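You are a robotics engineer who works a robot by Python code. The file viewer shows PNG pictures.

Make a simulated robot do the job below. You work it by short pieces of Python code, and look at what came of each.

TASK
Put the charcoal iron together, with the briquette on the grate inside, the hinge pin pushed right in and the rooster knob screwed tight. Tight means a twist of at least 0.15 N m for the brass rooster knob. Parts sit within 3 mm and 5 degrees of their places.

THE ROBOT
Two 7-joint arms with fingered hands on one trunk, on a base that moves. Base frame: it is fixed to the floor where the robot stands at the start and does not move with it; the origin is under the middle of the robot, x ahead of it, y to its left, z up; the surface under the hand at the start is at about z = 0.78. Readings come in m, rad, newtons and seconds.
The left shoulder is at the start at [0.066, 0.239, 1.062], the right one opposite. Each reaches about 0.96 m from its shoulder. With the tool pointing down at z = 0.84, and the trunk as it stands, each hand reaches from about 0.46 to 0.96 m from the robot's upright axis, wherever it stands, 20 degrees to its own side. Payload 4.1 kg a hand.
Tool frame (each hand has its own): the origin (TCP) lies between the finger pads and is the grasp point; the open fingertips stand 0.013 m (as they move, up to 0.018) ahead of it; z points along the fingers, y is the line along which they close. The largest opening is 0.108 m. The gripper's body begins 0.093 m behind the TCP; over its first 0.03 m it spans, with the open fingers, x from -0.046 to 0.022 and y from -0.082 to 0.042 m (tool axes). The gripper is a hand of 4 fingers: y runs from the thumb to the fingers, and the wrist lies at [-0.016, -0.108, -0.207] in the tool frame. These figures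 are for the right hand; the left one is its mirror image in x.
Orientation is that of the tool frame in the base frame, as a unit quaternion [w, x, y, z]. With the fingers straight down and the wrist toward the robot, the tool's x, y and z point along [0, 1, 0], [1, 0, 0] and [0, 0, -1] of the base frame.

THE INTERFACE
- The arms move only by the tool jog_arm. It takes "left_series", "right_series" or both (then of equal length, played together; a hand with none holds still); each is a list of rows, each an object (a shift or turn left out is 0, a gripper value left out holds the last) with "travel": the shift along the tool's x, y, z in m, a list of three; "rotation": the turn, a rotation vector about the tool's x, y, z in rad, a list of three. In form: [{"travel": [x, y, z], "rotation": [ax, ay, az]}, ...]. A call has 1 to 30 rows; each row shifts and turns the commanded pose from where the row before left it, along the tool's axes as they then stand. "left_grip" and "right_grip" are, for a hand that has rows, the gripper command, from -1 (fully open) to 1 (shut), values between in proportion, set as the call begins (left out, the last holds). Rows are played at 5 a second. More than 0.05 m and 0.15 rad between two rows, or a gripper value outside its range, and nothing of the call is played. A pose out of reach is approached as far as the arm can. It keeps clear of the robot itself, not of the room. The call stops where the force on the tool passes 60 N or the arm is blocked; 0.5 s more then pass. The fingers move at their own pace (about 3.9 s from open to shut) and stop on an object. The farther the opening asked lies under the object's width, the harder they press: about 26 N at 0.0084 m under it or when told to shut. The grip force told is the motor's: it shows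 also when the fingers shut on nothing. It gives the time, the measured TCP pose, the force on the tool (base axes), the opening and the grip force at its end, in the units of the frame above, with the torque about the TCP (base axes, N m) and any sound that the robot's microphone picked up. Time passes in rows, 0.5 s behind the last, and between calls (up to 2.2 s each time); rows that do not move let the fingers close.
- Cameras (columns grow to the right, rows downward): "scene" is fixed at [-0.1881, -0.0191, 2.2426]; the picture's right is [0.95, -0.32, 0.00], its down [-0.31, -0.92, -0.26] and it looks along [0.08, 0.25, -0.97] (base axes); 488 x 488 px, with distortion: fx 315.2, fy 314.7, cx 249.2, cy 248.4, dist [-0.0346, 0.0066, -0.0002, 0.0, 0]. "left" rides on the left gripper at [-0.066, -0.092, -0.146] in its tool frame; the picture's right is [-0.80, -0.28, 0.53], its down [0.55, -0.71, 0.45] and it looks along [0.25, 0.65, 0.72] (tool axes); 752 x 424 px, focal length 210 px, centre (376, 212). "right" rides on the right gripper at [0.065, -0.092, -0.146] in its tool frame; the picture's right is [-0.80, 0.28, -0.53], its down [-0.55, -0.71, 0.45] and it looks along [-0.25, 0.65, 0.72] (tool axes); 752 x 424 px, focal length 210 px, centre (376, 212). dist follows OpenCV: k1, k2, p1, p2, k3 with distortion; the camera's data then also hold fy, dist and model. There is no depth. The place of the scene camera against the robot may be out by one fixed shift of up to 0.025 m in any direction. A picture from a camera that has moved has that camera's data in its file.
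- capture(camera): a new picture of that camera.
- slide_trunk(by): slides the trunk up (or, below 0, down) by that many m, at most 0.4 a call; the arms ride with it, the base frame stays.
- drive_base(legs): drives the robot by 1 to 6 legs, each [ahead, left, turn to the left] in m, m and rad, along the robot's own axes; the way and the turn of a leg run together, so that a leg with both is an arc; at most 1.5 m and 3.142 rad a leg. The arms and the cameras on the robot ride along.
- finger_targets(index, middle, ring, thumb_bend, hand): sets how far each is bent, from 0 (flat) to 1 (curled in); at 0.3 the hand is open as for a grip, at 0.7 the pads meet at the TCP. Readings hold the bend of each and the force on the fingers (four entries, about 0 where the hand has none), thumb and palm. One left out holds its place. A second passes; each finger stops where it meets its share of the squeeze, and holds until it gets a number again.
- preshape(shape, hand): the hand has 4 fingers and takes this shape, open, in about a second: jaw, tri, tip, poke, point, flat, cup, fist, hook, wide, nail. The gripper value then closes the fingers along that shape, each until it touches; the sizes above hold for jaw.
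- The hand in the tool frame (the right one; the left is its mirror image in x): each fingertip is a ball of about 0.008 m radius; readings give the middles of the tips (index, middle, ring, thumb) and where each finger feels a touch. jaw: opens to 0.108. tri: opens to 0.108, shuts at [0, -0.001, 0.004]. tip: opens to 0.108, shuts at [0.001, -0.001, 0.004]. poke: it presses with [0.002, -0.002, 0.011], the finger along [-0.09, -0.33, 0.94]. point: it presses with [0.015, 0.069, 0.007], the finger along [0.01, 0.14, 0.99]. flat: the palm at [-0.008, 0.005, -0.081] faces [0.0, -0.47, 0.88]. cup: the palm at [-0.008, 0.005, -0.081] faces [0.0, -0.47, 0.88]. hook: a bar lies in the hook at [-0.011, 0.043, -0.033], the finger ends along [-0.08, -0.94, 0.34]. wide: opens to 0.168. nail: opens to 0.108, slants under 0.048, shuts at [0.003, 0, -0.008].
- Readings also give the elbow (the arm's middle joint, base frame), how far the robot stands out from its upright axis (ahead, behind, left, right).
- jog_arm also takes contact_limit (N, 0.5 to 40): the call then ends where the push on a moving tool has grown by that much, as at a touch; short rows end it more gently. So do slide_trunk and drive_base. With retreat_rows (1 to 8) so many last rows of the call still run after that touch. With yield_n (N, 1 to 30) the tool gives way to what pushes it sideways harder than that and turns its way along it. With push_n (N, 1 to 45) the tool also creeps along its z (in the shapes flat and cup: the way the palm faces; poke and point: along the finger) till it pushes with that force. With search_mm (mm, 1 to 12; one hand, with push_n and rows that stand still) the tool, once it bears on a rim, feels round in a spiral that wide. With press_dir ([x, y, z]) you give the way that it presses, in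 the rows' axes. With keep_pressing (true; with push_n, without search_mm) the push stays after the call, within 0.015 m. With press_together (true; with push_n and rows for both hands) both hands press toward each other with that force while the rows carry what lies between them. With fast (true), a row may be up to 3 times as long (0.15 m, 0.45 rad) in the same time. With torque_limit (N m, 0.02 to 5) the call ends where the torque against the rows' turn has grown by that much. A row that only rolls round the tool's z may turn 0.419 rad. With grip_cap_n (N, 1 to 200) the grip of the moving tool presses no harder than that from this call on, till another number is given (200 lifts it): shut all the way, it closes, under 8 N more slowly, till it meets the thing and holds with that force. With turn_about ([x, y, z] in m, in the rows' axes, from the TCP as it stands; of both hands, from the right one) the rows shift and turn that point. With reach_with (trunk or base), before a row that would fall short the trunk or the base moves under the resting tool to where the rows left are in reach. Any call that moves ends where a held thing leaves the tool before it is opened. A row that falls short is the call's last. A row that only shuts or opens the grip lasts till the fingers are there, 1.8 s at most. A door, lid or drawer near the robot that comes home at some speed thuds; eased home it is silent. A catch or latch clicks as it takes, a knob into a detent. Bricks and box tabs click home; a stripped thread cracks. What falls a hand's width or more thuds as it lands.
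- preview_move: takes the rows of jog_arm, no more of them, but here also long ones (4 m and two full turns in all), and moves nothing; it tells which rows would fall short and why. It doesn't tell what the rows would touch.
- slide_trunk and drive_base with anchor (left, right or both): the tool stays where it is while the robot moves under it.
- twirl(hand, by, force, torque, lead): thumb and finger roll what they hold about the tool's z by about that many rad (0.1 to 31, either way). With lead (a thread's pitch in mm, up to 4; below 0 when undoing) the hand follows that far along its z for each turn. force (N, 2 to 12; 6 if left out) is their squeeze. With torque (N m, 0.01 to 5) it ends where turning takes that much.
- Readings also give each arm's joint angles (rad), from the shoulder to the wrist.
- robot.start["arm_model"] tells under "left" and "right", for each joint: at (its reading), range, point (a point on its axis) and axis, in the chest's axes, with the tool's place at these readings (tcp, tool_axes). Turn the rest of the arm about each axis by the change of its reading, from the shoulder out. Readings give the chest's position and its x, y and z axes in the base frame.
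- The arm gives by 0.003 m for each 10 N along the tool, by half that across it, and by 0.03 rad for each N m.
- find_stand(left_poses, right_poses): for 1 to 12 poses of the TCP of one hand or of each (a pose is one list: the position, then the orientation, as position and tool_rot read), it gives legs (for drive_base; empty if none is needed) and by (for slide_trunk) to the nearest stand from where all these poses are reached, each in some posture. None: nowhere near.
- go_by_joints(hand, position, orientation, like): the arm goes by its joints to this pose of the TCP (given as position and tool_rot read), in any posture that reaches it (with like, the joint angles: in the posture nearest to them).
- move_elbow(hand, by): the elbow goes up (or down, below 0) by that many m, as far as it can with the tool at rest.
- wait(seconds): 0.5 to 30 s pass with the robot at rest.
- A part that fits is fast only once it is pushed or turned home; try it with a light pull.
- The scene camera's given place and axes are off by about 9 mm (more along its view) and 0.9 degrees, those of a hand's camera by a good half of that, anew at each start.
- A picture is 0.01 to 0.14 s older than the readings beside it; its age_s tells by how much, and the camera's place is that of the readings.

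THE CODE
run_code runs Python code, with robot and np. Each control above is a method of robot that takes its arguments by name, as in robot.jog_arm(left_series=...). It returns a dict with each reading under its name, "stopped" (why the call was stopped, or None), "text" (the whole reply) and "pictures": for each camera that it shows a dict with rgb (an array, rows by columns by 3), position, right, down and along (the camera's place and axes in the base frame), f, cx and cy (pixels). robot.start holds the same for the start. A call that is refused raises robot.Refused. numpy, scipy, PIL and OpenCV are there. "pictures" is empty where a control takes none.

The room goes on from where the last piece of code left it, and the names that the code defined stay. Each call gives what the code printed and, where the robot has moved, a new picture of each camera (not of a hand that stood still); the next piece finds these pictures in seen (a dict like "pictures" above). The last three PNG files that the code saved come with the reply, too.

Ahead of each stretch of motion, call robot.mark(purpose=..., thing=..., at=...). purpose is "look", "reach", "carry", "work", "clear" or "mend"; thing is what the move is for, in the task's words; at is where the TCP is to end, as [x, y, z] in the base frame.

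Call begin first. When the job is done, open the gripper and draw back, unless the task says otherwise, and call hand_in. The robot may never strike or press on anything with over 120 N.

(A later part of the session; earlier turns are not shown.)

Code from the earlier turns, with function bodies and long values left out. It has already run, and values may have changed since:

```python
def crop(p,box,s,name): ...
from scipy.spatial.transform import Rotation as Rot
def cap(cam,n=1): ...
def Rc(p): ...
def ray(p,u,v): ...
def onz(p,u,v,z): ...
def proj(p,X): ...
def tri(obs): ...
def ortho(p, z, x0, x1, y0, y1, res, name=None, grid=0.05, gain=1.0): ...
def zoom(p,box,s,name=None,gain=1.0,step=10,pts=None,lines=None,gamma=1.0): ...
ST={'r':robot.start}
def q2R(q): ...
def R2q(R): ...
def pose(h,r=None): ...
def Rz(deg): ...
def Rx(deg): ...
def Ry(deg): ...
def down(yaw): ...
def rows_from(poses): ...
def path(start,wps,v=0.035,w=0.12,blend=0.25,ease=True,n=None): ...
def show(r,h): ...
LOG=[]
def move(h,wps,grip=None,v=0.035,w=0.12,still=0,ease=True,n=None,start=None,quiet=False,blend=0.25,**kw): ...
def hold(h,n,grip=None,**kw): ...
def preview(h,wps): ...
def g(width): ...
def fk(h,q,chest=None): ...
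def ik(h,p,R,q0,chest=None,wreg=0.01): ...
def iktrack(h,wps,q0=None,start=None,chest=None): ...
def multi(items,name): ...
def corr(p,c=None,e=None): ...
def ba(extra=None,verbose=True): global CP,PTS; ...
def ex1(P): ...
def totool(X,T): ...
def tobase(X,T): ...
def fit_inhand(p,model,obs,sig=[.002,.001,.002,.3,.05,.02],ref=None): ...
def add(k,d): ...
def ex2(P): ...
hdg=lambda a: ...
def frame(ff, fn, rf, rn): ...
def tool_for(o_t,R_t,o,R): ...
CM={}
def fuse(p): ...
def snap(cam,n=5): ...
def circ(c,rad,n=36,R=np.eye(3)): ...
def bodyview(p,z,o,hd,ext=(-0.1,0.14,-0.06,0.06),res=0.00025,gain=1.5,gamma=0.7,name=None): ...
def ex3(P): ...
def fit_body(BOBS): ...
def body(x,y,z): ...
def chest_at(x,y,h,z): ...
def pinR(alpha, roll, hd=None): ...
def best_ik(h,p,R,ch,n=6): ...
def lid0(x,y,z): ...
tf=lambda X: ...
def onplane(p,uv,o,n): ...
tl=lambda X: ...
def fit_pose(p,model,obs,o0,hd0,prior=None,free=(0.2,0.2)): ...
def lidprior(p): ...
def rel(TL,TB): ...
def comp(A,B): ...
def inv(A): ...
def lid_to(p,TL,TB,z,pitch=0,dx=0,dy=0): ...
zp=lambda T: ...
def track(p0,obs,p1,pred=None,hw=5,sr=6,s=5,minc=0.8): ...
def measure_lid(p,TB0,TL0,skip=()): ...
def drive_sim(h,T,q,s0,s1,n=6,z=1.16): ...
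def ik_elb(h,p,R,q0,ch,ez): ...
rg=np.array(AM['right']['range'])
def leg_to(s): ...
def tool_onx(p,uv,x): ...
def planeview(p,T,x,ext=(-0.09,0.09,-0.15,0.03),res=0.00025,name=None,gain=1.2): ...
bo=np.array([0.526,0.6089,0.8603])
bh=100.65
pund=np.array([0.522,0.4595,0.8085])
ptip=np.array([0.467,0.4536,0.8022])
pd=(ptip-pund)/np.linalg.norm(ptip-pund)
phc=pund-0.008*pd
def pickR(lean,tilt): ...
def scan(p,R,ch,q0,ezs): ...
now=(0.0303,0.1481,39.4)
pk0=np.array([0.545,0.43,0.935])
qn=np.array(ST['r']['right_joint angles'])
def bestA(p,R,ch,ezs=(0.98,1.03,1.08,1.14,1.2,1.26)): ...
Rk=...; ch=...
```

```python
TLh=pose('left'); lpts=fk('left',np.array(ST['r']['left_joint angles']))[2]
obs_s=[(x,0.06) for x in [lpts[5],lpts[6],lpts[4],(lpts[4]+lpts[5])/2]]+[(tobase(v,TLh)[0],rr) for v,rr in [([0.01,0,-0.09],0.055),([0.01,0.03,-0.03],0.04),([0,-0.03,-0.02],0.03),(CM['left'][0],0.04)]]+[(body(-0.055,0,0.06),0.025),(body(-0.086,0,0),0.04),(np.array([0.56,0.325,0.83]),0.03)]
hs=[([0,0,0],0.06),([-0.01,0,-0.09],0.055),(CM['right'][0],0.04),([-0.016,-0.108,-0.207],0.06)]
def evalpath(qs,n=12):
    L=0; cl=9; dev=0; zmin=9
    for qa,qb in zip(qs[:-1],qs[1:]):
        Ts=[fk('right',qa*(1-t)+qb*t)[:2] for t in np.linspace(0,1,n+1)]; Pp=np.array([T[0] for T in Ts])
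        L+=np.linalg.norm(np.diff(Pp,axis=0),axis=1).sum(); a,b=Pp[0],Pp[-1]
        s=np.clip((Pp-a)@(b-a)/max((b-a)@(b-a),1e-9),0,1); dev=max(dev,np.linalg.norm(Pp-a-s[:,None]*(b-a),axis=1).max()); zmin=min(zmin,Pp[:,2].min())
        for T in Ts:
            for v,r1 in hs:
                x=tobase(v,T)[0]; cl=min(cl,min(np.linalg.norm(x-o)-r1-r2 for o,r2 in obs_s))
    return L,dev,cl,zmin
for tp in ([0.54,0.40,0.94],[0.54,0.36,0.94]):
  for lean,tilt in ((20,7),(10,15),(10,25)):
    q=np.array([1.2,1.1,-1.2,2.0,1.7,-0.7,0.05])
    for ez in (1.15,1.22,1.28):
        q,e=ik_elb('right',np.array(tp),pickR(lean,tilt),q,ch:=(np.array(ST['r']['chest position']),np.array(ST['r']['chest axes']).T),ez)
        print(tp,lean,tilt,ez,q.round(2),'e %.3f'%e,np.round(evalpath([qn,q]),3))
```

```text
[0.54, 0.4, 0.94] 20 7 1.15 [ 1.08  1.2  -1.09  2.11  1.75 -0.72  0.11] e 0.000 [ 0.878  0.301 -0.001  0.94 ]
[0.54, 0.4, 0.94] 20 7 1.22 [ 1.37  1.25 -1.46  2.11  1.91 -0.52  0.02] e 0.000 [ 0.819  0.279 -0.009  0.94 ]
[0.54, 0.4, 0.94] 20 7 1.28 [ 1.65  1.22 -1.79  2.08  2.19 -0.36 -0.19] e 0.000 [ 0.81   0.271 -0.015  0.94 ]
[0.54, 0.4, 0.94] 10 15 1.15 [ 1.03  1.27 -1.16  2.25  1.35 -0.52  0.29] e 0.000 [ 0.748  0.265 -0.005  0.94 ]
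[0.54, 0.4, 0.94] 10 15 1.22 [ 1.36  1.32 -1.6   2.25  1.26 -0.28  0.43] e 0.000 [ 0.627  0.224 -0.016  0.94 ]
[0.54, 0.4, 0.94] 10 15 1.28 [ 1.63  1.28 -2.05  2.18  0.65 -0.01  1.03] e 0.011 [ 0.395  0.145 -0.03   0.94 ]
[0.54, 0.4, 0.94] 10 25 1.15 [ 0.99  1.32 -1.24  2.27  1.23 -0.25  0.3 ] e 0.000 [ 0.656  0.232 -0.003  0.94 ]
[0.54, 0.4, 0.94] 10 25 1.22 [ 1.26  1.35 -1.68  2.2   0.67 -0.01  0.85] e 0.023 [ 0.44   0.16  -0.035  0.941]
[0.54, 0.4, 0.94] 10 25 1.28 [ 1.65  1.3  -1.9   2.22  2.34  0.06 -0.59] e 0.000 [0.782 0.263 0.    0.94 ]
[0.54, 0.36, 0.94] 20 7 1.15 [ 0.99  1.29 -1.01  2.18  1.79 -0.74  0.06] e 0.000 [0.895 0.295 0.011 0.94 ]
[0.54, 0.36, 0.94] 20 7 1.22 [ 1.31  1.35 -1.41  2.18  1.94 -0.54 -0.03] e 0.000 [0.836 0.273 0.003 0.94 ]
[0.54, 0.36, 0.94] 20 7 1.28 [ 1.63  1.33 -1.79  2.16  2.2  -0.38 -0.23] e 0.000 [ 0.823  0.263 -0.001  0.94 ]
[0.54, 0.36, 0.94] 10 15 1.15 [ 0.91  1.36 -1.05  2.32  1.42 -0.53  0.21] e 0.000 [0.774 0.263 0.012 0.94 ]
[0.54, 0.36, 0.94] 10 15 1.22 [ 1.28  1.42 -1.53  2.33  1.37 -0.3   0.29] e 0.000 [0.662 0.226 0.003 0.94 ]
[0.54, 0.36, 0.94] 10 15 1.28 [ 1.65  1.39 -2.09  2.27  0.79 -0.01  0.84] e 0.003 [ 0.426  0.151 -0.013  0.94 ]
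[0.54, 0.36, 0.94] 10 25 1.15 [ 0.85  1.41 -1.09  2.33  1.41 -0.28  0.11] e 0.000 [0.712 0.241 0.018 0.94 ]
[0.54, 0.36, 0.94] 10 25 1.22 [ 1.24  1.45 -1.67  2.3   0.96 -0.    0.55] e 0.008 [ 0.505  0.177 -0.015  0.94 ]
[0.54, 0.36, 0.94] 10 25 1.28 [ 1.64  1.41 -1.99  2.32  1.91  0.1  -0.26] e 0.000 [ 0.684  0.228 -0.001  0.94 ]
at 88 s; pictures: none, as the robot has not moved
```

```python
from scipy.optimize import minimize
import time
pk0=np.array([0.55,0.42,0.915]); Rk0=pickR(20,10)
qt,e=ik_elb('right',pk0,Rk0,np.array([1.2,1.1,-1.2,2.0,1.7,-0.7,0.05]),ch,1.16); print(qt,e)
def cost(qm):
    L,dev,cl,zm=evalpath([qn,qm,qt],8)
    return L+10*max(0,dev-0.15)+10*max(0,0.035-cl)+10*max(0,0.914-zm)+0.05*(np.linalg.norm(qm-qn)+np.linalg.norm(qm-qt))
print(evalpath([qt,qt],1),evalpath([qn,qn],1))
res=[]; t0=time.time()
for fr in (0.25,0.6):
    q0=qn*(1-fr)+qt*fr; q0[5]=0; q0[:4]=[1.7,1.3,-2.1,2.2]
    s=minimize(cost,q0,method='Nelder-Mead',options=dict(maxfev=700,initial_simplex=np.vstack([q0,q0+0.2*np.eye(7)]))); res.append((s.fun,s.x))
    p,R,pts=fk('right',s.x); print(s.fun,s.x.round(2),np.round(evalpath([qn,s.x,qt],20),3),p,R[:,2],pts[3],time.time()-t0)
qm=min(res,key=lambda t:t[0])[1]
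for qa,qb in ((qn,qm),(qm,qt)):
    for t in np.linspace(0,1,7):
        p,R,pts=fk('right',qa*(1-t)+qb*t); print(p.round(3),R[:,2].round(2),'cam',(p+R@CM['right'][0]).round(2),'wrist',pts[5].round(2))
```

```text
[ 1.1621  1.1756 -1.2589  2.0403  1.8172 -0.5703 -0.002 ] 5.0197312022122845e-15
(np.float64(0.0), 0, np.float64(0.018124003585962244), np.float64(0.9150000000000003)) (np.float64(0.0), 0, np.float64(0.052325331675804276), np.float64(0.9553520051038802))
0.9249386192517723 [ 2.    1.22 -2.53  2.11 -0.92  0.19 -0.69] [0.509 0.121 0.015 0.912] [0.5343 0.353  0.9324] [-0.2335  0.885  -0.4028] [ 0.5957 -0.0228  1.3519] 2.496708631515503
0.8882341515614565 [ 1.73  1.35 -2.28  2.23 -0.42  0.23  0.53] [0.453 0.087 0.016 0.913] [0.4952 0.3273 0.9166] [ 0.2455  0.5837 -0.774 ] [ 0.6085 -0.0731  1.2921] 4.9054505825042725
[0.501 0.358 0.955] [-0.16  0.01 -0.99] cam [0.41 0.35 1.12] wrist [0.46 0.28 1.17]
[0.451 0.339 0.941] [-0.5   0.16 -0.85] cam [0.44 0.36 1.12] wrist [0.47 0.26 1.16]
[0.42  0.335 0.944] [-0.64  0.42 -0.64] cam [0.48 0.35 1.12] wrist [0.48 0.25 1.16]
[0.412 0.342 0.95 ] [-0.53  0.69 -0.49] cam [0.53 0.32 1.09] wrist [0.49 0.24 1.15]
[0.428 0.348 0.95 ] [-0.25  0.85 -0.47] cam [0.56 0.27 1.06] wrist [0.51 0.23 1.14]
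[0.459 0.345 0.939] [ 0.06  0.81 -0.59] cam [0.56 0.22 1.03] wrist [0.53 0.22 1.12]
[0.495 0.327 0.917] [ 0.25  0.58 -0.77] cam [0.54 0.17 1.01] wrist [0.55 0.2  1.1 ]
[0.495 0.327 0.917] [ 0.25  0.58 -0.77] cam [0.54 0.17 1.01] wrist [0.55 0.2  1.1 ]
[0.531 0.385 0.942] [ 0.3   0.57 -0.76] cam [0.55 0.22 1.01] wrist [0.57 0.23 1.11]
[0.571 0.422 0.954] [ 0.32  0.51 -0.8 ] cam [0.56 0.25 1.02] wrist [0.6  0.25 1.12]
[0.601 0.437 0.949] [ 0.28  0.41 -0.87] cam [0.56 0.28 1.03] wrist [0.62 0.27 1.11]
[0.611 0.438 0.933] [ 0.14  0.3  -0.94] cam [0.56 0.29 1.03] wrist [0.63 0.28 1.11]
[0.593 0.43  0.916] [-0.08  0.2  -0.98] cam [0.56 0.3  1.04] wrist [0.65 0.29 1.09]
[0.55  0.42  0.915] [-0.36  0.13 -0.93] cam [0.55 0.3  1.06] wrist [0.65 0.29 1.08]
at 88 s; pictures: none, as the robot has not moved
```

```python
robot.mark(purpose='mend',thing='hinge pin',at=[float(v) for v in phc+[0,0,0.004]])
p,R,_=fk('right',qm)
r=robot.go_by_joints(hand='right',position=[float(v) for v in p+[0,0,0.005]],orientation=R2q(R),like=[float(v) for v in qm]); ST['r']=r; show(r,'right'); print(r['right_elbow'])
if not r['stopped'] and np.abs(np.array(r['right_joint angles'])-qm).max()<0.7:
    r=robot.go_by_joints(hand='right',position=[float(v) for v in pk0],orientation=R2q(Rk0),like=[float(v) for v in qt]); ST['r']=r; show(r,'right'); print(r['right_elbow'])
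    if not r['stopped']:
        r=robot.preshape(shape='tip',hand='right'); ST['r']=r; show(r,'right')
```

```text
t 90.7 stopped: None
 pos [0.4964 0.3255 0.9216] y [-0.968   0.1902 -0.1637] z [ 0.2455  0.5838 -0.7739]
 F [-0.4, 0.8, -0.5] T [-0.02, 0.01, -0.02] w 0.0 gf 2.9 ff [0.0, 0.0, 0.0, 0.1, 0.0, 0.0]
 q [1.742, 1.372, -2.271, 2.232, -0.45, 0.251, 0.555] tips [[0.0105, 0.0054, 0.0054], [-0.0108, 0.0012, 0.0043], [-0.0266, -0.007, -0.0656], [0.0026, -0.0063, 0.0036]]
[0.6015, -0.0786, 1.2953]
t 94.5 stopped: None
 pos [0.5498 0.4192 0.9138] y [-0.1035  0.9789  0.1764] z [-0.3569  0.129  -0.9252]
 F [0.0, 0.1, -0.4] T [0.02, -0.02, -0.01] w 0.0 gf 2.9 ff [0.0, 0.0, 0.0, 0.0, 0.1, 0.1]
 q [1.171, 1.187, -1.271, 2.053, 1.817, -0.555, 0.0] tips [[0.0095, 0.0053, 0.0046], [-0.0108, 0.0012, 0.0043], [-0.0266, -0.007, -0.0656], [0.0026, -0.0063, 0.0036]]
[0.6282, -0.0453, 1.163]
t 95.3 stopped: None
 pos [0.55   0.4191 0.914 ] y [-0.1035  0.9789  0.1764] z [-0.3569  0.129  -0.9252]
 F [-1.0, 0.9, 0.1] T [0.04, 0.01, 0.02] w 0.1026 gf 0.0 ff [0.1, 0.0, 0.0, 0.0, 0.1, 0.0]
 q [1.171, 1.187, -1.271, 2.053, 1.817, -0.555, 0.0] tips [[0.0019, 0.0564, 0.0061], [-0.0098, -0.0057, -0.0504], [-0.0263, -0.0078, -0.0608], [-0.0073, -0.0599, 0.0017]]
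at 95 s; pictures: scene, right
```

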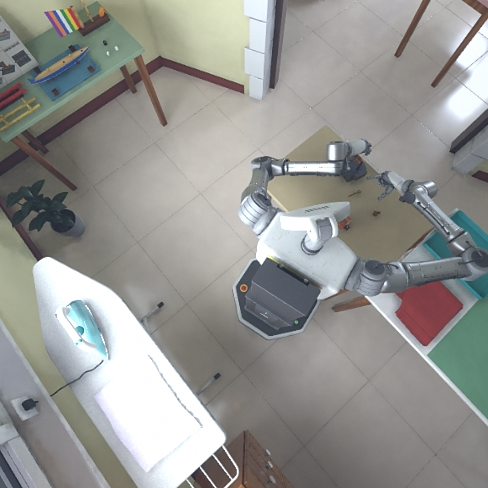

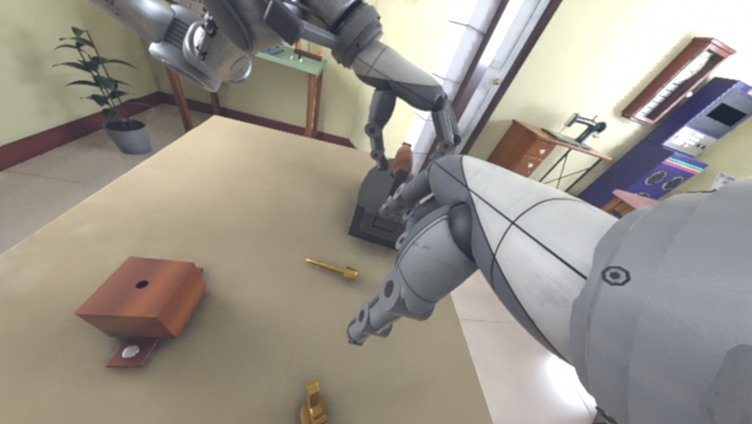

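```python
R8=snap('right',6)
Rk=pickR(20,7); tcp_pick=phc-Rk@np.array([0.001,-0.001,0.004])
dt=Rk.T@pd; al=np.degrees(np.arctan2(dt[0],dt[2]))
preview('right',[(tcp_pick,Rk),(tcp_pick+[0.03,-0.01,0.06],Rk),(body(-0.086,-0.105,0.0085),pinR(al,10)),(body(-0.086,-0.05,0.0085),pinR(al,10))])
r=move('right',[(tcp_pick+[0.004,-0.018,0.04],Rk),(tcp_pick+[0.001,-0.005,0.026],Rk)],grip=g(0.024),n=15)
R9=snap('right',8); L24=snap('left',4)
pl_=[[pund,ptip],circ(pund,0.008,R=pinR(0,0,hdg(pd)-90)),circ(pund-0.016*pd,0.008,R=pinR(0,0,hdg(pd)-90))]
zoom(corr(R9),(280,140,440,310),6,'a.png',gain=1.2,lines=pl_,pts=tobase(R9['tips'],R9['tool']))
zoom(corr(L24),(440,60,752,410),3,'b.png',gain=1.3,step=20,lines=pl_,pts=tobase(R9['tips'],R9['tool']))
zoom(R8,(285,370,345,424),12,'c.png',gain=1.3)
```

```text
every row is in reach
right fingertips at the last pose, as now bent (base frame): [[0.578, 0.587, 0.856], [0.621, 0.542, 0.91], [0.641, 0.543, 0.912], [0.607, 0.477, 0.875]]
t 98.7 stopped: None
 pos [0.5333 0.4573 0.8401] y [-0.1083  0.987   0.1187] z [-0.3516  0.0736 -0.9332]
 F [0.0, -0.6, 0.7] T [-0.02, 0.0, 0.03] w 0.0214 gf 0.0 ff [0.0, 0.0, 0.0, 0.1, 0.0, 0.1]
 q [1.134, 1.014, -1.363, 1.943, 1.635, -0.524, 0.096] tips [[0.0003, 0.0189, 0.0046], [-0.0091, -0.004, -0.0504], [-0.0276, -0.0081, -0.0591], [-0.0003, -0.0198, 0.0026]]
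  right joints allow a turn about the tool's z of : [0.0, -2.967]
at 99 s; pictures: scene, right, a.png, b.png, c.png
```

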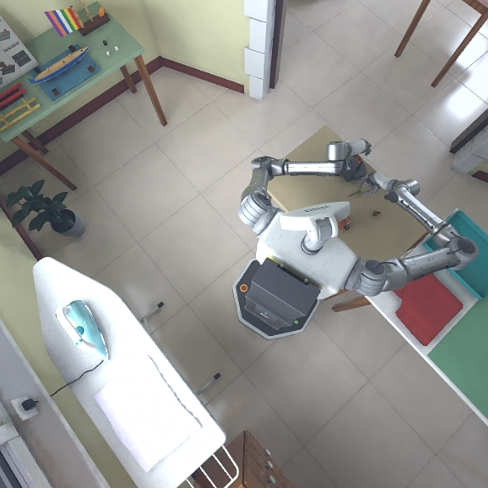

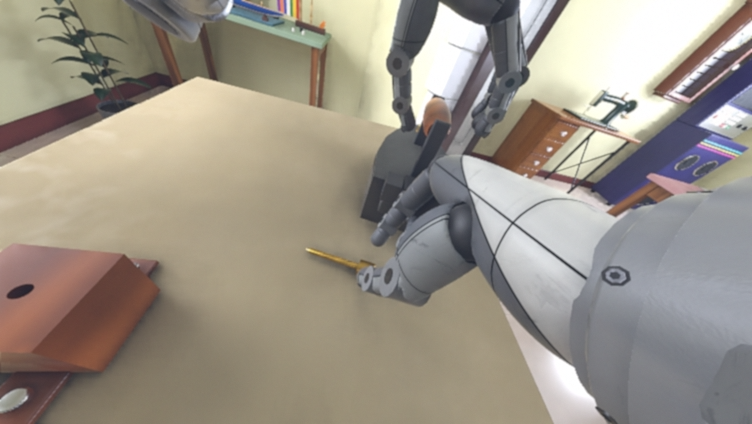

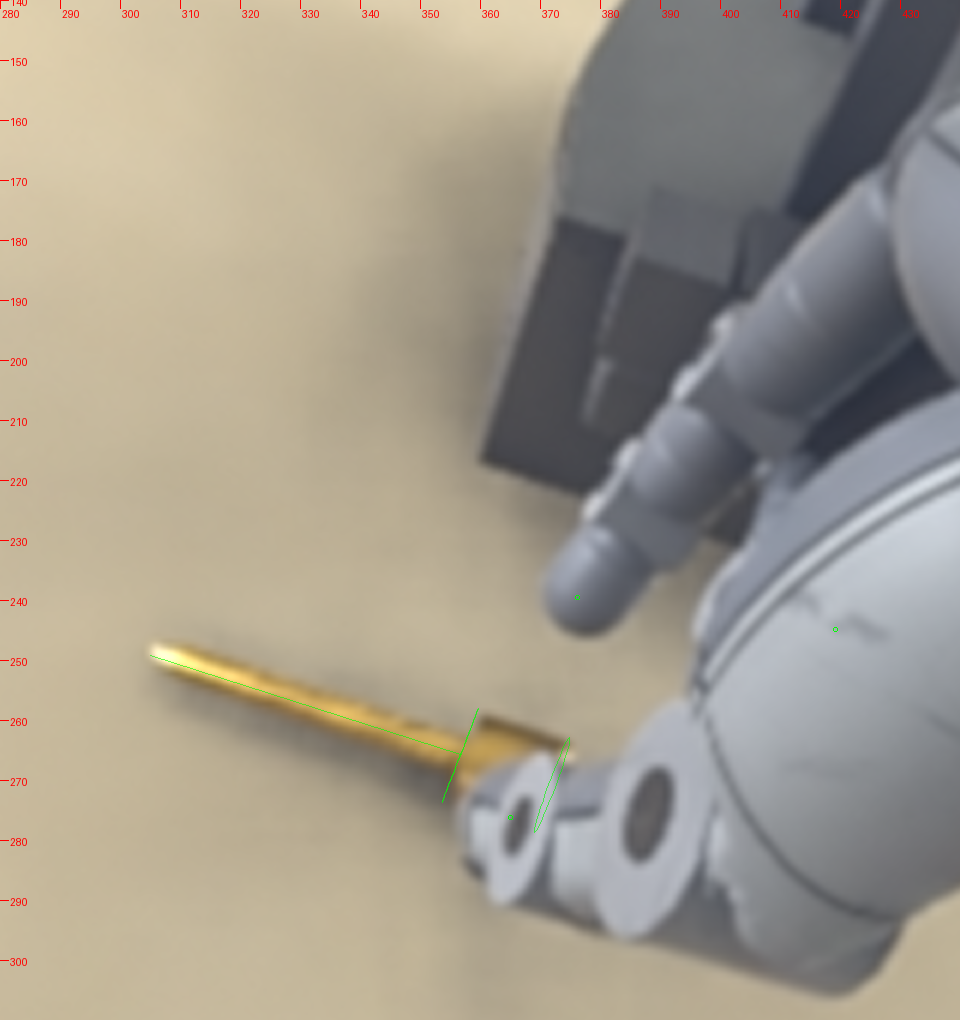

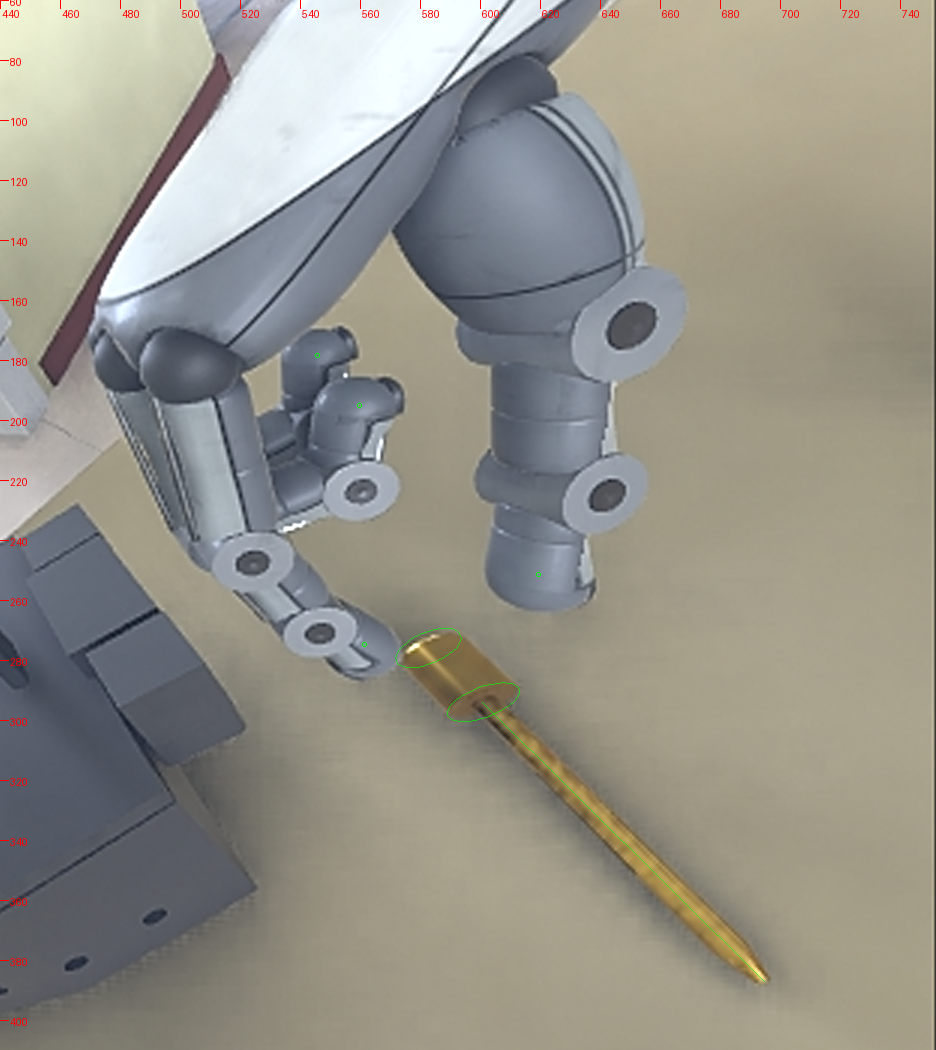

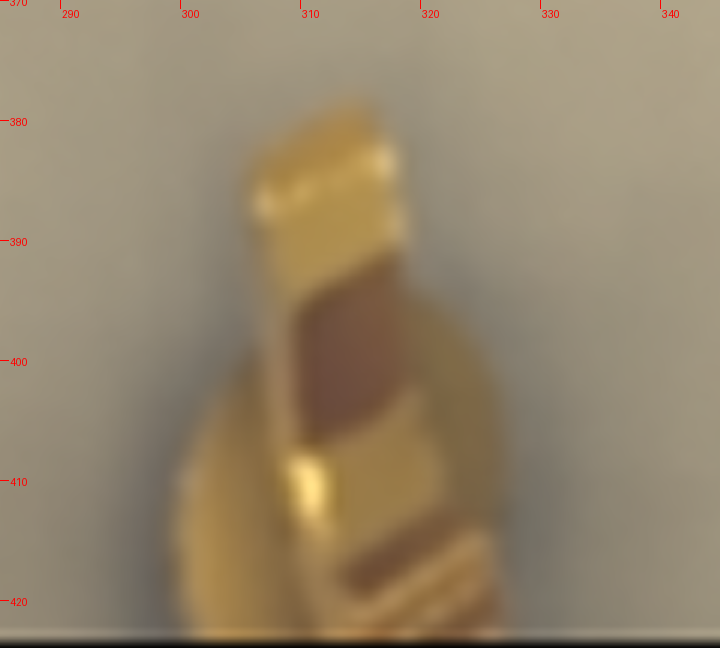

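```python
tcp_pick=pund-0.0078*pd-Rk@np.array([0.0005,-0.0005,0.0037])
r=move('right',[(tcp_pick+[0,0,0.014],Rk),(tcp_pick+[0,0,-0.002],Rk)],start=R9['tool'],v=0.003,ease=False,contact_limit=3)
print(tcp_pick)
R10=snap('right',8); L25=snap('left',4)
print(tobase(R10['tips'],R10['tool']))
zoom(corr(R10),(280,140,440,310),5,'a.png',gain=1.2,lines=pl_,pts=tobase(R10['tips'],R10['tool']))
zoom(corr(L25),(440,160,752,410),3,'b.png',gain=1.3,step=20,lines=pl_,pts=tobase(R10['tips'],R10['tool']))
```

```text
t 101.1 stopped: stopped in row 10 (right hand): the force on the tool changed by as much as was asked; the commanded pose now lies on the row's line, as far along as the tool got
 pos [0.5319 0.461  0.8167] y [-0.1083  0.987   0.1187] z [-0.3516  0.0736 -0.9332]
 F [-0.1, 0.5, 0.2] T [-0.03, -0.03, 0.01] w 0.0227 gf 0.1 ff [0.0, 0.0, 0.0, 0.2, 0.4, 0.0]
 q [1.117, 0.983, -1.393, 1.906, 1.616, -0.492, 0.079] tips [[0.0003, 0.0189, 0.0046], [-0.0091, -0.004, -0.0504], [-0.0276, -0.0081, -0.0591], [-0.0003, -0.0198, 0.0026]]
  right joints allow a turn about the tool's z of : [0.0, 0.0]
  stopped in row 10 (right hand) : the force on the tool changed by as much as was asked; the commanded pose now lies on the row's line, as far along as the tool got
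[0.5314 0.4606 0.8127]
[[0.5275 0.4794 0.8144]
 [0.558  0.454  0.8598]
 [0.5787 0.452  0.8611]
 [0.5329 0.4411 0.8115]]
at 101 s; pictures: scene, right, a.png, b.png
```

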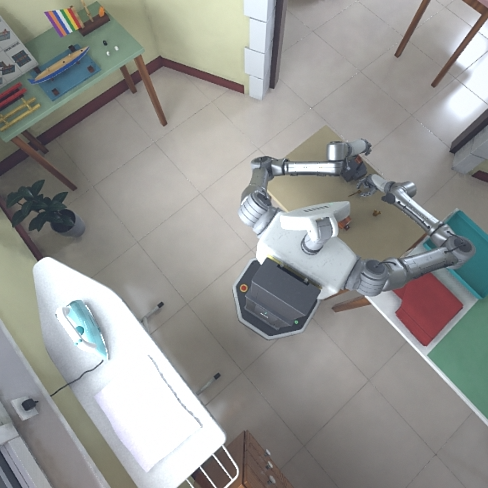

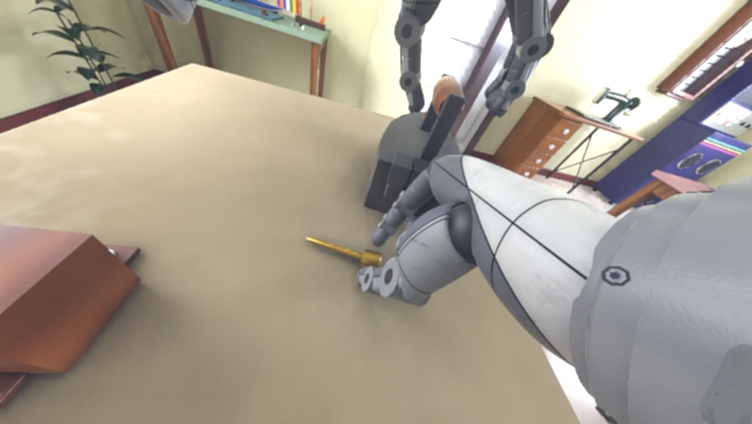

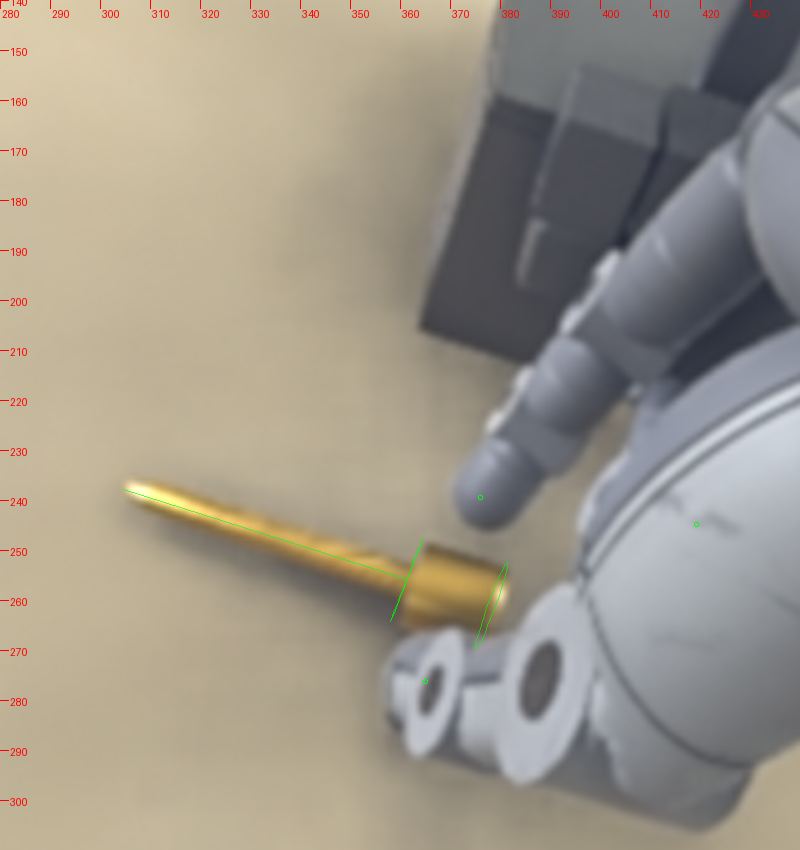

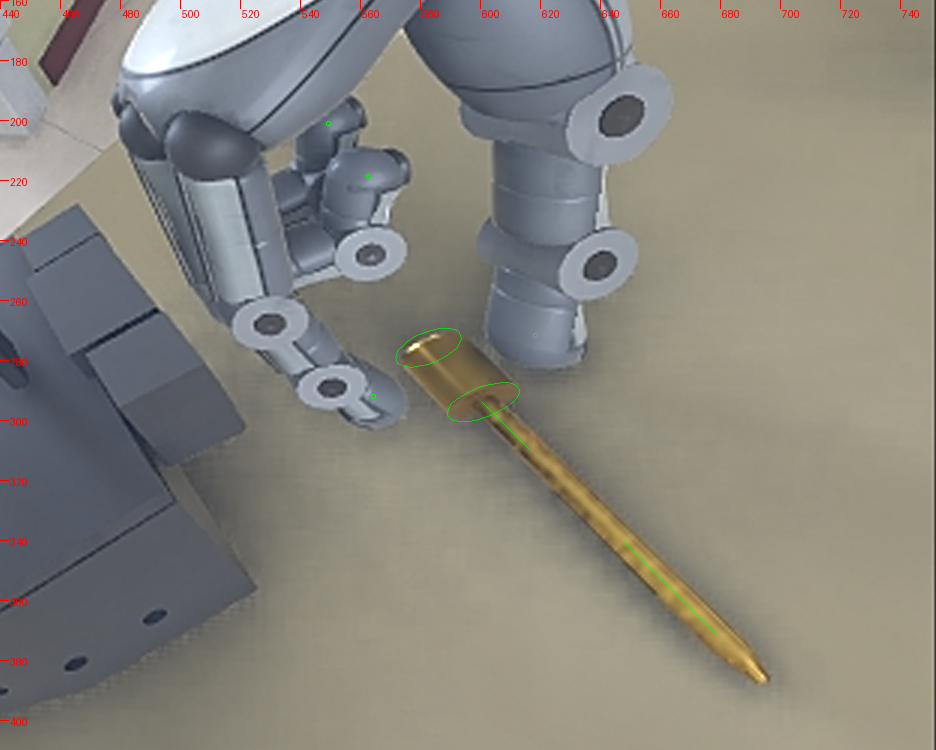

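```python
Rk=pickR(19,0); tcp_pick=pund-0.0078*pd-Rk@np.array([0.0005,-0.0005,0.0045]); tcp_pick[2]=0.8139
r=move('right',[(tcp_pick,Rk)],start=R10['tool'],grip=g(0.0185),n=6,contact_limit=4)
print(tobase(np.array(r['right_fingertips']),pose('right')))
if not r['stopped']:
    r=hold('right',1,grip=1,grip_cap_n=12)
R11=snap('right',8); L26=snap('left',4)
zoom(corr(R11),(280,140,440,310),5,'a.png',gain=1.2,lines=pl_,pts=tobase(R11['tips'],R11['tool']))
zoom(corr(L26),(440,160,752,410),3,'b.png',gain=1.3,step=20,lines=pl_,pts=tobase(R11['tips'],R11['tool']))
```

```text
t 102.7 stopped: None
 pos [0.5328 0.4612 0.8153] y [-0.104   0.9945  0.0075] z [-0.3282 -0.0272 -0.9442]
 F [-0.5, -0.1, -0.5] T [0.01, 0.01, 0.05] w 0.0203 gf 0.2 ff [0.1, 0.0, 0.1, 0.0, 0.0, 0.0]
 q [1.176, 0.951, -1.433, 1.89, 1.573, -0.585, 0.185] tips [[0.0005, 0.0167, 0.0037], [-0.0092, -0.0044, -0.0506], [-0.0272, -0.0077, -0.0604], [-0.0015, -0.019, 0.003]]
  right joints allow a turn about the tool's z of : [2.094, -2.443]
[[0.5294 0.4777 0.8121]
 [0.5585 0.4591 0.86  ]
 [0.579  0.4579 0.8633]
 [0.5352 0.4424 0.8118]]
t 104.0 stopped: None
 pos [0.5328 0.4613 0.8157] y [-0.104   0.9945  0.0075] z [-0.3282 -0.0272 -0.9442]
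 F [1.0, 0.3, 0.4] T [-0.02, -0.03, -0.01] w 0.0098 gf 11.9 ff [10.0, 0.0, 0.0, 0.1, 10.5, 0.0]
 q [1.176, 0.951, -1.433, 1.89, 1.573, -0.585, 0.185] tips [[0.0009, 0.0117, 0.0039], [-0.0086, -0.0035, -0.0573], [-0.0265, -0.0077, -0.0651], [0.0005, -0.0136, 0.0033]]
  left_mean force : [0.27, 0.06, 0.02]
  right_mean force : [0.02, 0.24, 0.21]
  right_touch : [[-0.0001, 0.0085, 0.0057], None, None, [-0.0003, -0.0071, 0.0047]]
  right joints allow a turn about the tool's z of : [2.094, -2.443]
at 104 s; pictures: scene, right, a.png, b.png
```

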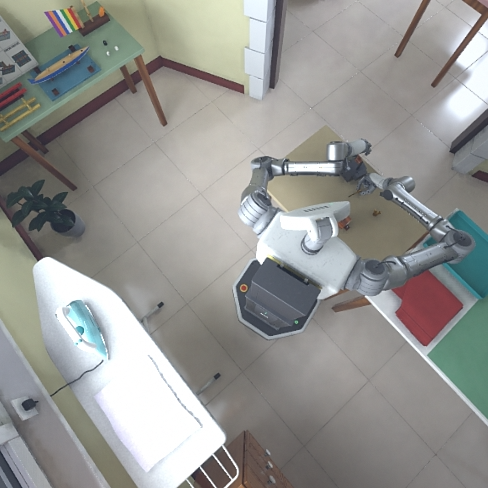

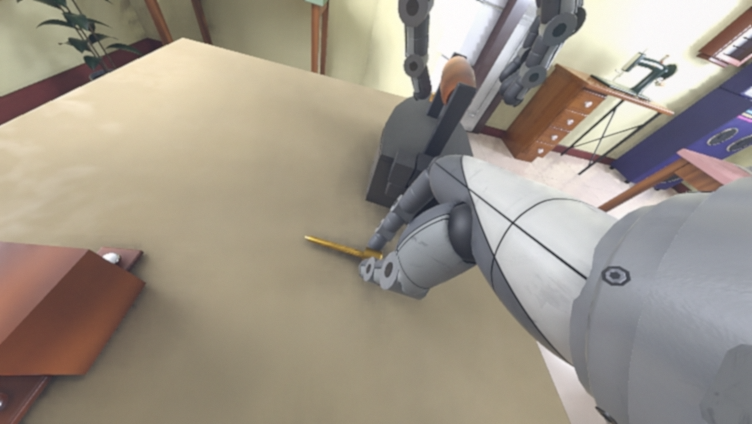

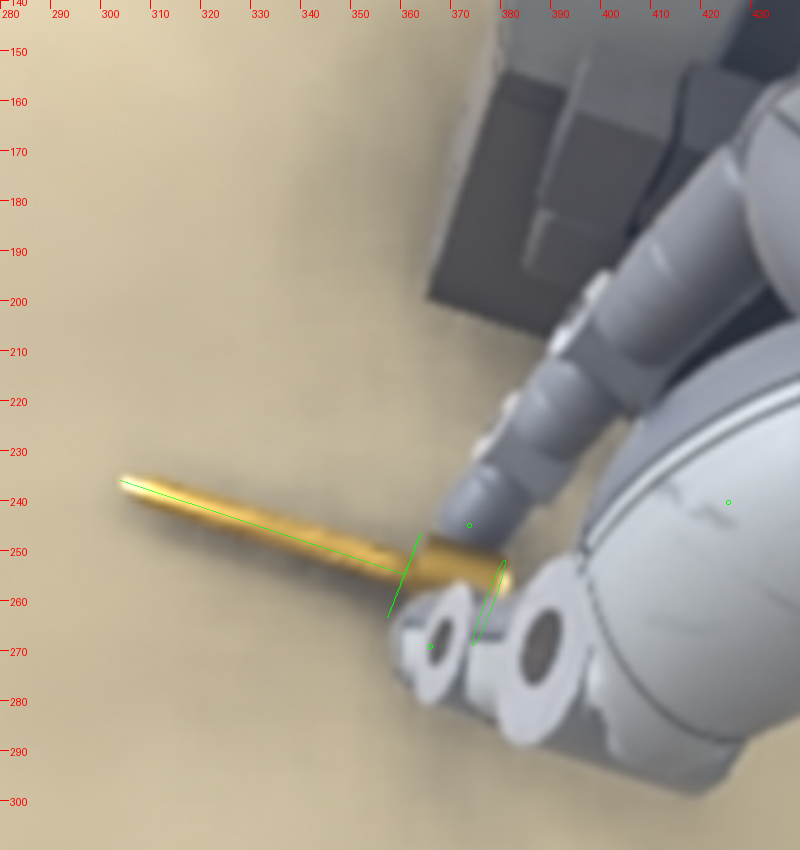

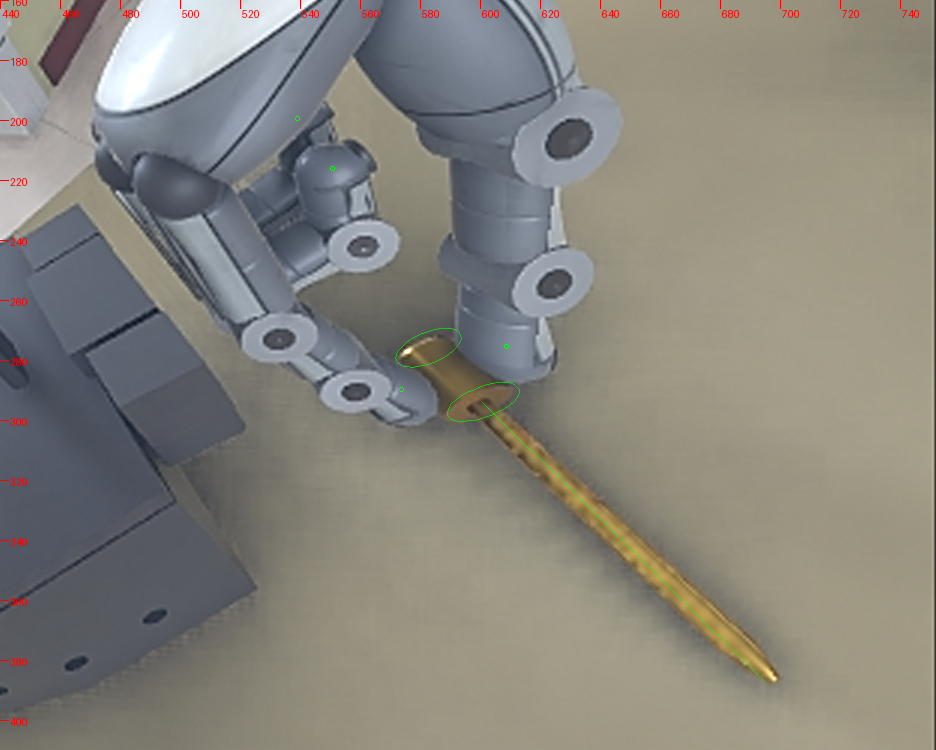

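```python
robot.mark(purpose='carry',thing='hinge pin',at=[float(v) for v in body(-0.086,-0.10,0.014)])
p,R=pose('right')
r=move('right',[(p+[0,-0.003,0.012],R),(p+[0.025,-0.005,0.035],R)],v=0.006,still=2)
R12=snap('right',8); L27=snap('left',4)
multi([(R11,(295,220,400,295),6,dict(gain=1.2)),(R12,(295,220,400,295),6,dict(gain=1.2))],'a.png')
zoom(corr(L27),(500,200,700,380),5,'b.png',gain=1.3,step=10,pts=tobase(R12['tips'],R12['tool']))
```

```text
t 106.6 stopped: None
 pos [0.5572 0.4571 0.849 ] y [-0.104   0.9945  0.0075] z [-0.3282 -0.0272 -0.9442]
 F [-0.3, 0.2, -0.3] T [0.0, -0.02, 0.0] w 0.009 gf 5.7 ff [4.4, 0.0, 0.0, 0.0, 4.7, 0.1]
 q [1.208, 0.993, -1.37, 1.866, 1.705, -0.658, 0.089] tips [[0.0008, 0.0128, 0.0054], [-0.0093, -0.0019, -0.0631], [-0.0271, -0.0036, -0.07], [0.0005, -0.0136, 0.0033]]
  left_mean force : [-0.07, 0.17, 0.14]
  right_mean force : [0.0, 0.1, -0.14]
  right_touch : [[0.0002, 0.0075, 0.0058], None, None, [0.0005, -0.0069, 0.0047]]
  right joints allow a turn about the tool's z of : [2.967, -2.967]
at 107 s; pictures: scene, right, a.png, b.png
```

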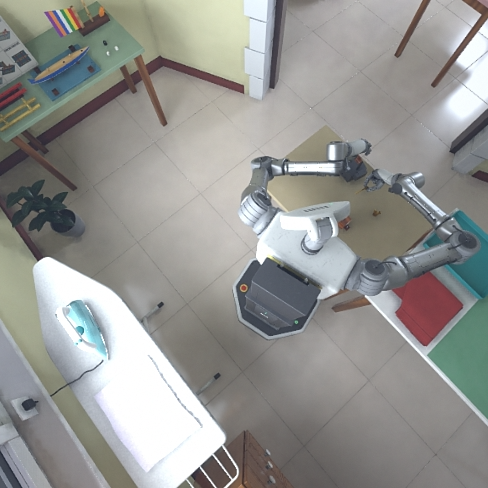

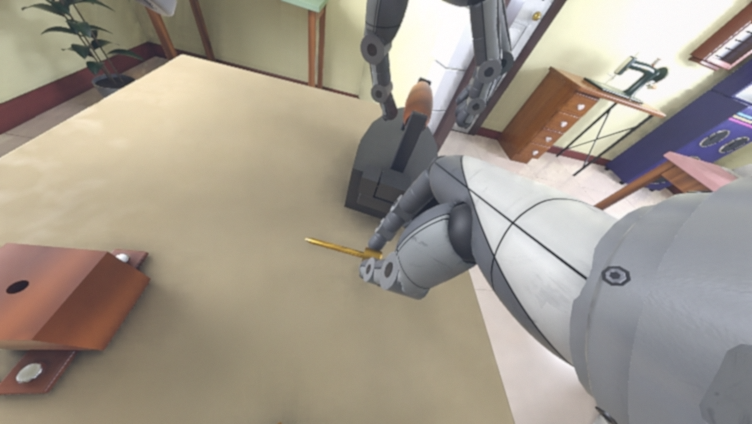

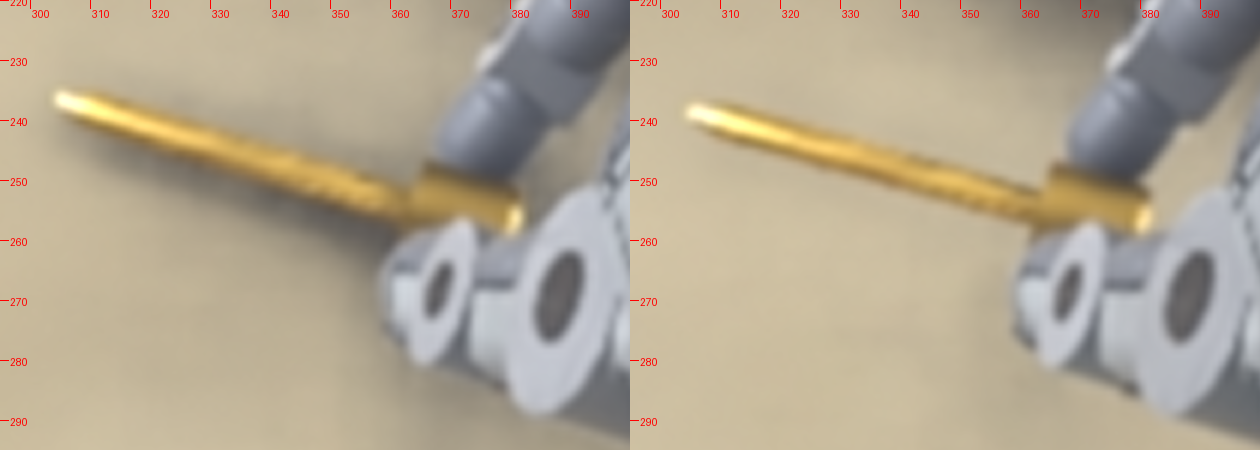

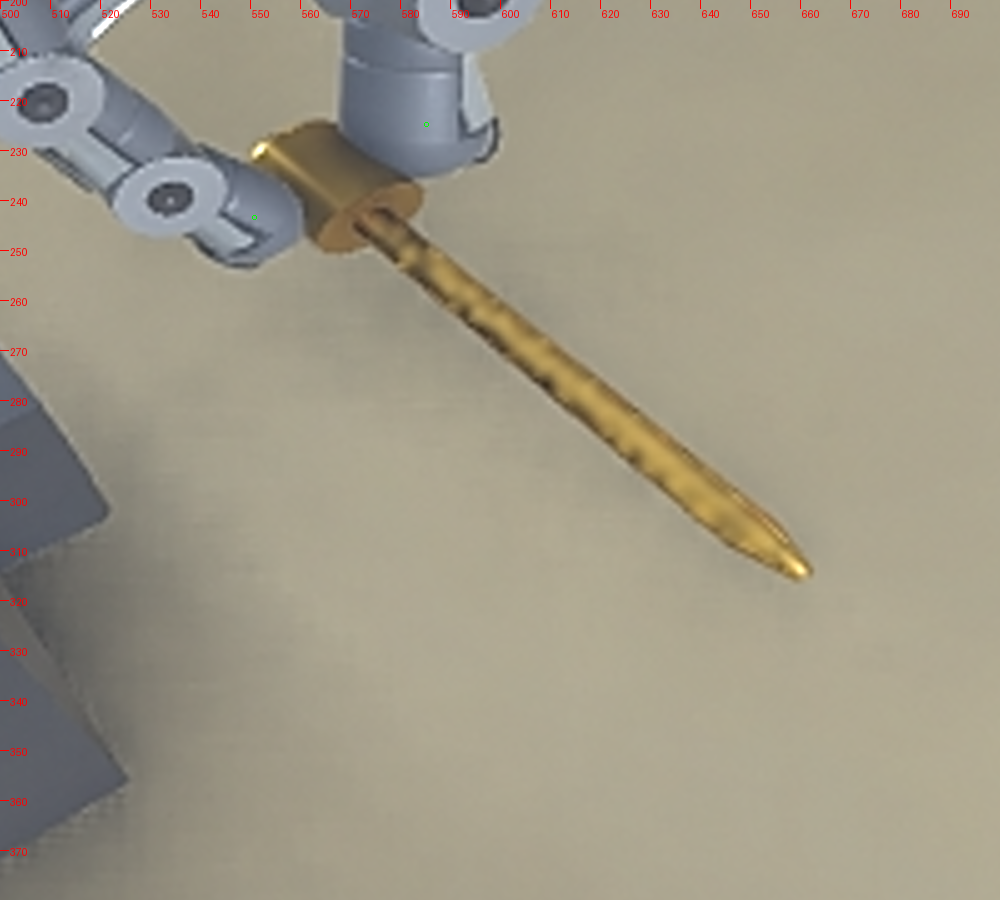

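```python
def pin3d(pl,pr,tipL,tipR,undL,undR):
    t,e1=tri([(corr(pl),*tipL),(corr(pr),*tipR)]); h_,e2=tri([(corr(pl),*undL),(corr(pr),*undR)]); a=t-h_
    print('tip',t,e1,'und',h_,e2,'len',np.linalg.norm(a),'hdg',hdg(a)%360,'pitch',np.degrees(np.arcsin(a[2]/np.linalg.norm(a))))
    tt,ht=totool([t,h_],pr['tool']); d=(tt-ht)/np.linalg.norm(tt-ht); print('in tool',tt,ht,d,np.degrees(np.arctan2(d[0],d[2])))
    return tt,d
tt,dt=pin3d(L27,R12,(661.6,315),(304.4,238.2),(573,243.2),(362.6,254))
def pin_pose(tt,dt,tipb,roll,TBx=None):
    TBx=TBx or (bo,Rz(bh)); al=np.degrees(np.arctan2(dt[0],dt[2]))
    R=pinR(al,roll,hdg(TBx[1][:,0])); a=R@dt; b=TBx[1][:,1]; R=Rot.from_rotvec(np.cross(a,b)).as_matrix()@R
    return tobase(tipb,TBx)[0]-R@tt,R
def move2(wl,wr,n,gl=None,gr=None,**kw):
    a=dict(left_series=rows_from(path(pose('left'),wl,n=n)),right_series=rows_from(path(pose('right'),wr,n=n)))
    if gl is not None: a['left_grip']=float(gl)
    if gr is not None: a['right_grip']=float(gr)
    r=robot.jog_arm(**a,**kw); ST['r']=r; LOG.append(r); show(r,'left'); show(r,'right'); return r
Rp=down(bh-90)@Rx(-20); ph=body(0.0915-0.094,0,0.062)-Rp[:,2]*0.001+Rp[:,1]*0.0015
w1=pin_pose(tt,dt,[-0.112,-0.038,0.0085],12)
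print(w1)
r=move2([(ph,Rp)],[w1],12,gl=g(0.04))
R13=snap('right',8); L28=snap('left',4)
zoom(R13,(270,130,440,295),6,'a.png',gain=1.2)
zoom(L28,(400,130,600,330),5,'b.png',gain=1.4)
```

```text
tip [0.492  0.4479 0.8349] [array([-0.1, -0. ]), array([-0.,  0.])] und [0.547  0.4567 0.8424] [array([0.4, 0.1]), array([ 0.2, -0.1])] len 0.056284681351039444 hdg 189.08972045579654 pitch -7.688019968565438
in tool [ 0.0561 -0.0021  0.0349] [0.0059 0.001  0.0095] [ 0.8904 -0.055   0.4518] 63.099857260356224
(array([0.6488, 0.5177, 0.8748]), array([[-0.9014, -0.1265, -0.4142],
       [-0.025 ,  0.97  , -0.2418],
       [ 0.4324, -0.2076, -0.8775]]))
t 110.0 stopped: None
 pos [0.5275 0.6058 0.9242] y [0.9226 0.1713 0.3457] z [ 0.3393  0.0663 -0.9383]
 F [-0.6, 0.6, -0.2] T [0.02, -0.04, 0.0] w 0.0405 gf 0.1 ff [0.0, 0.0, 0.1, 0.0, 0.0, 0.0]
 q [0.712, 0.531, -0.744, 2.014, 0.349, -1.201, 0.684] tips [[-0.0091, 0.0276, 0.0036], [0.0094, 0.0277, 0.0036], [0.0268, 0.0281, -0.0004], [0.0017, -0.0272, 0.0026]]
  right_touch : [[0.0005, 0.0064, 0.0058], None, None, [0.0003, -0.0063, 0.0052]]
  left joints allow a turn about the tool's z of : [4.014, -1.571]
  right joints allow a turn about the tool's z of : [2.269, -0.349]
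t 110.0 stopped: None
 pos [0.6475 0.5188 0.8758] y [-0.1222  0.9699 -0.2106] z [-0.4097 -0.2426 -0.8794]
 F [0.4, -0.1, -1.0] T [-0.02, 0.01, 0.01] w 0.0095 gf 5.7 ff [4.3, 0.1, 0.0, 0.1, 4.4, 0.1]
 q [1.344, 0.665, -1.255, 1.103, 2.033, -1.18, -0.25] tips [[0.0009, 0.0128, 0.0039], [-0.0093, -0.0019, -0.0631], [-0.0271, -0.0036, -0.07], [0.0005, -0.0136, 0.0033]]
  right_touch : [[0.0005, 0.0064, 0.0058], None, None, [0.0003, -0.0063, 0.0052]]
  left joints allow a turn about the tool's z of : [4.014, -1.571]
  right joints allow a turn about the tool's z of : [2.269, -0.349]
at 110 s; pictures: scene, right, left, a.png, b.png
```

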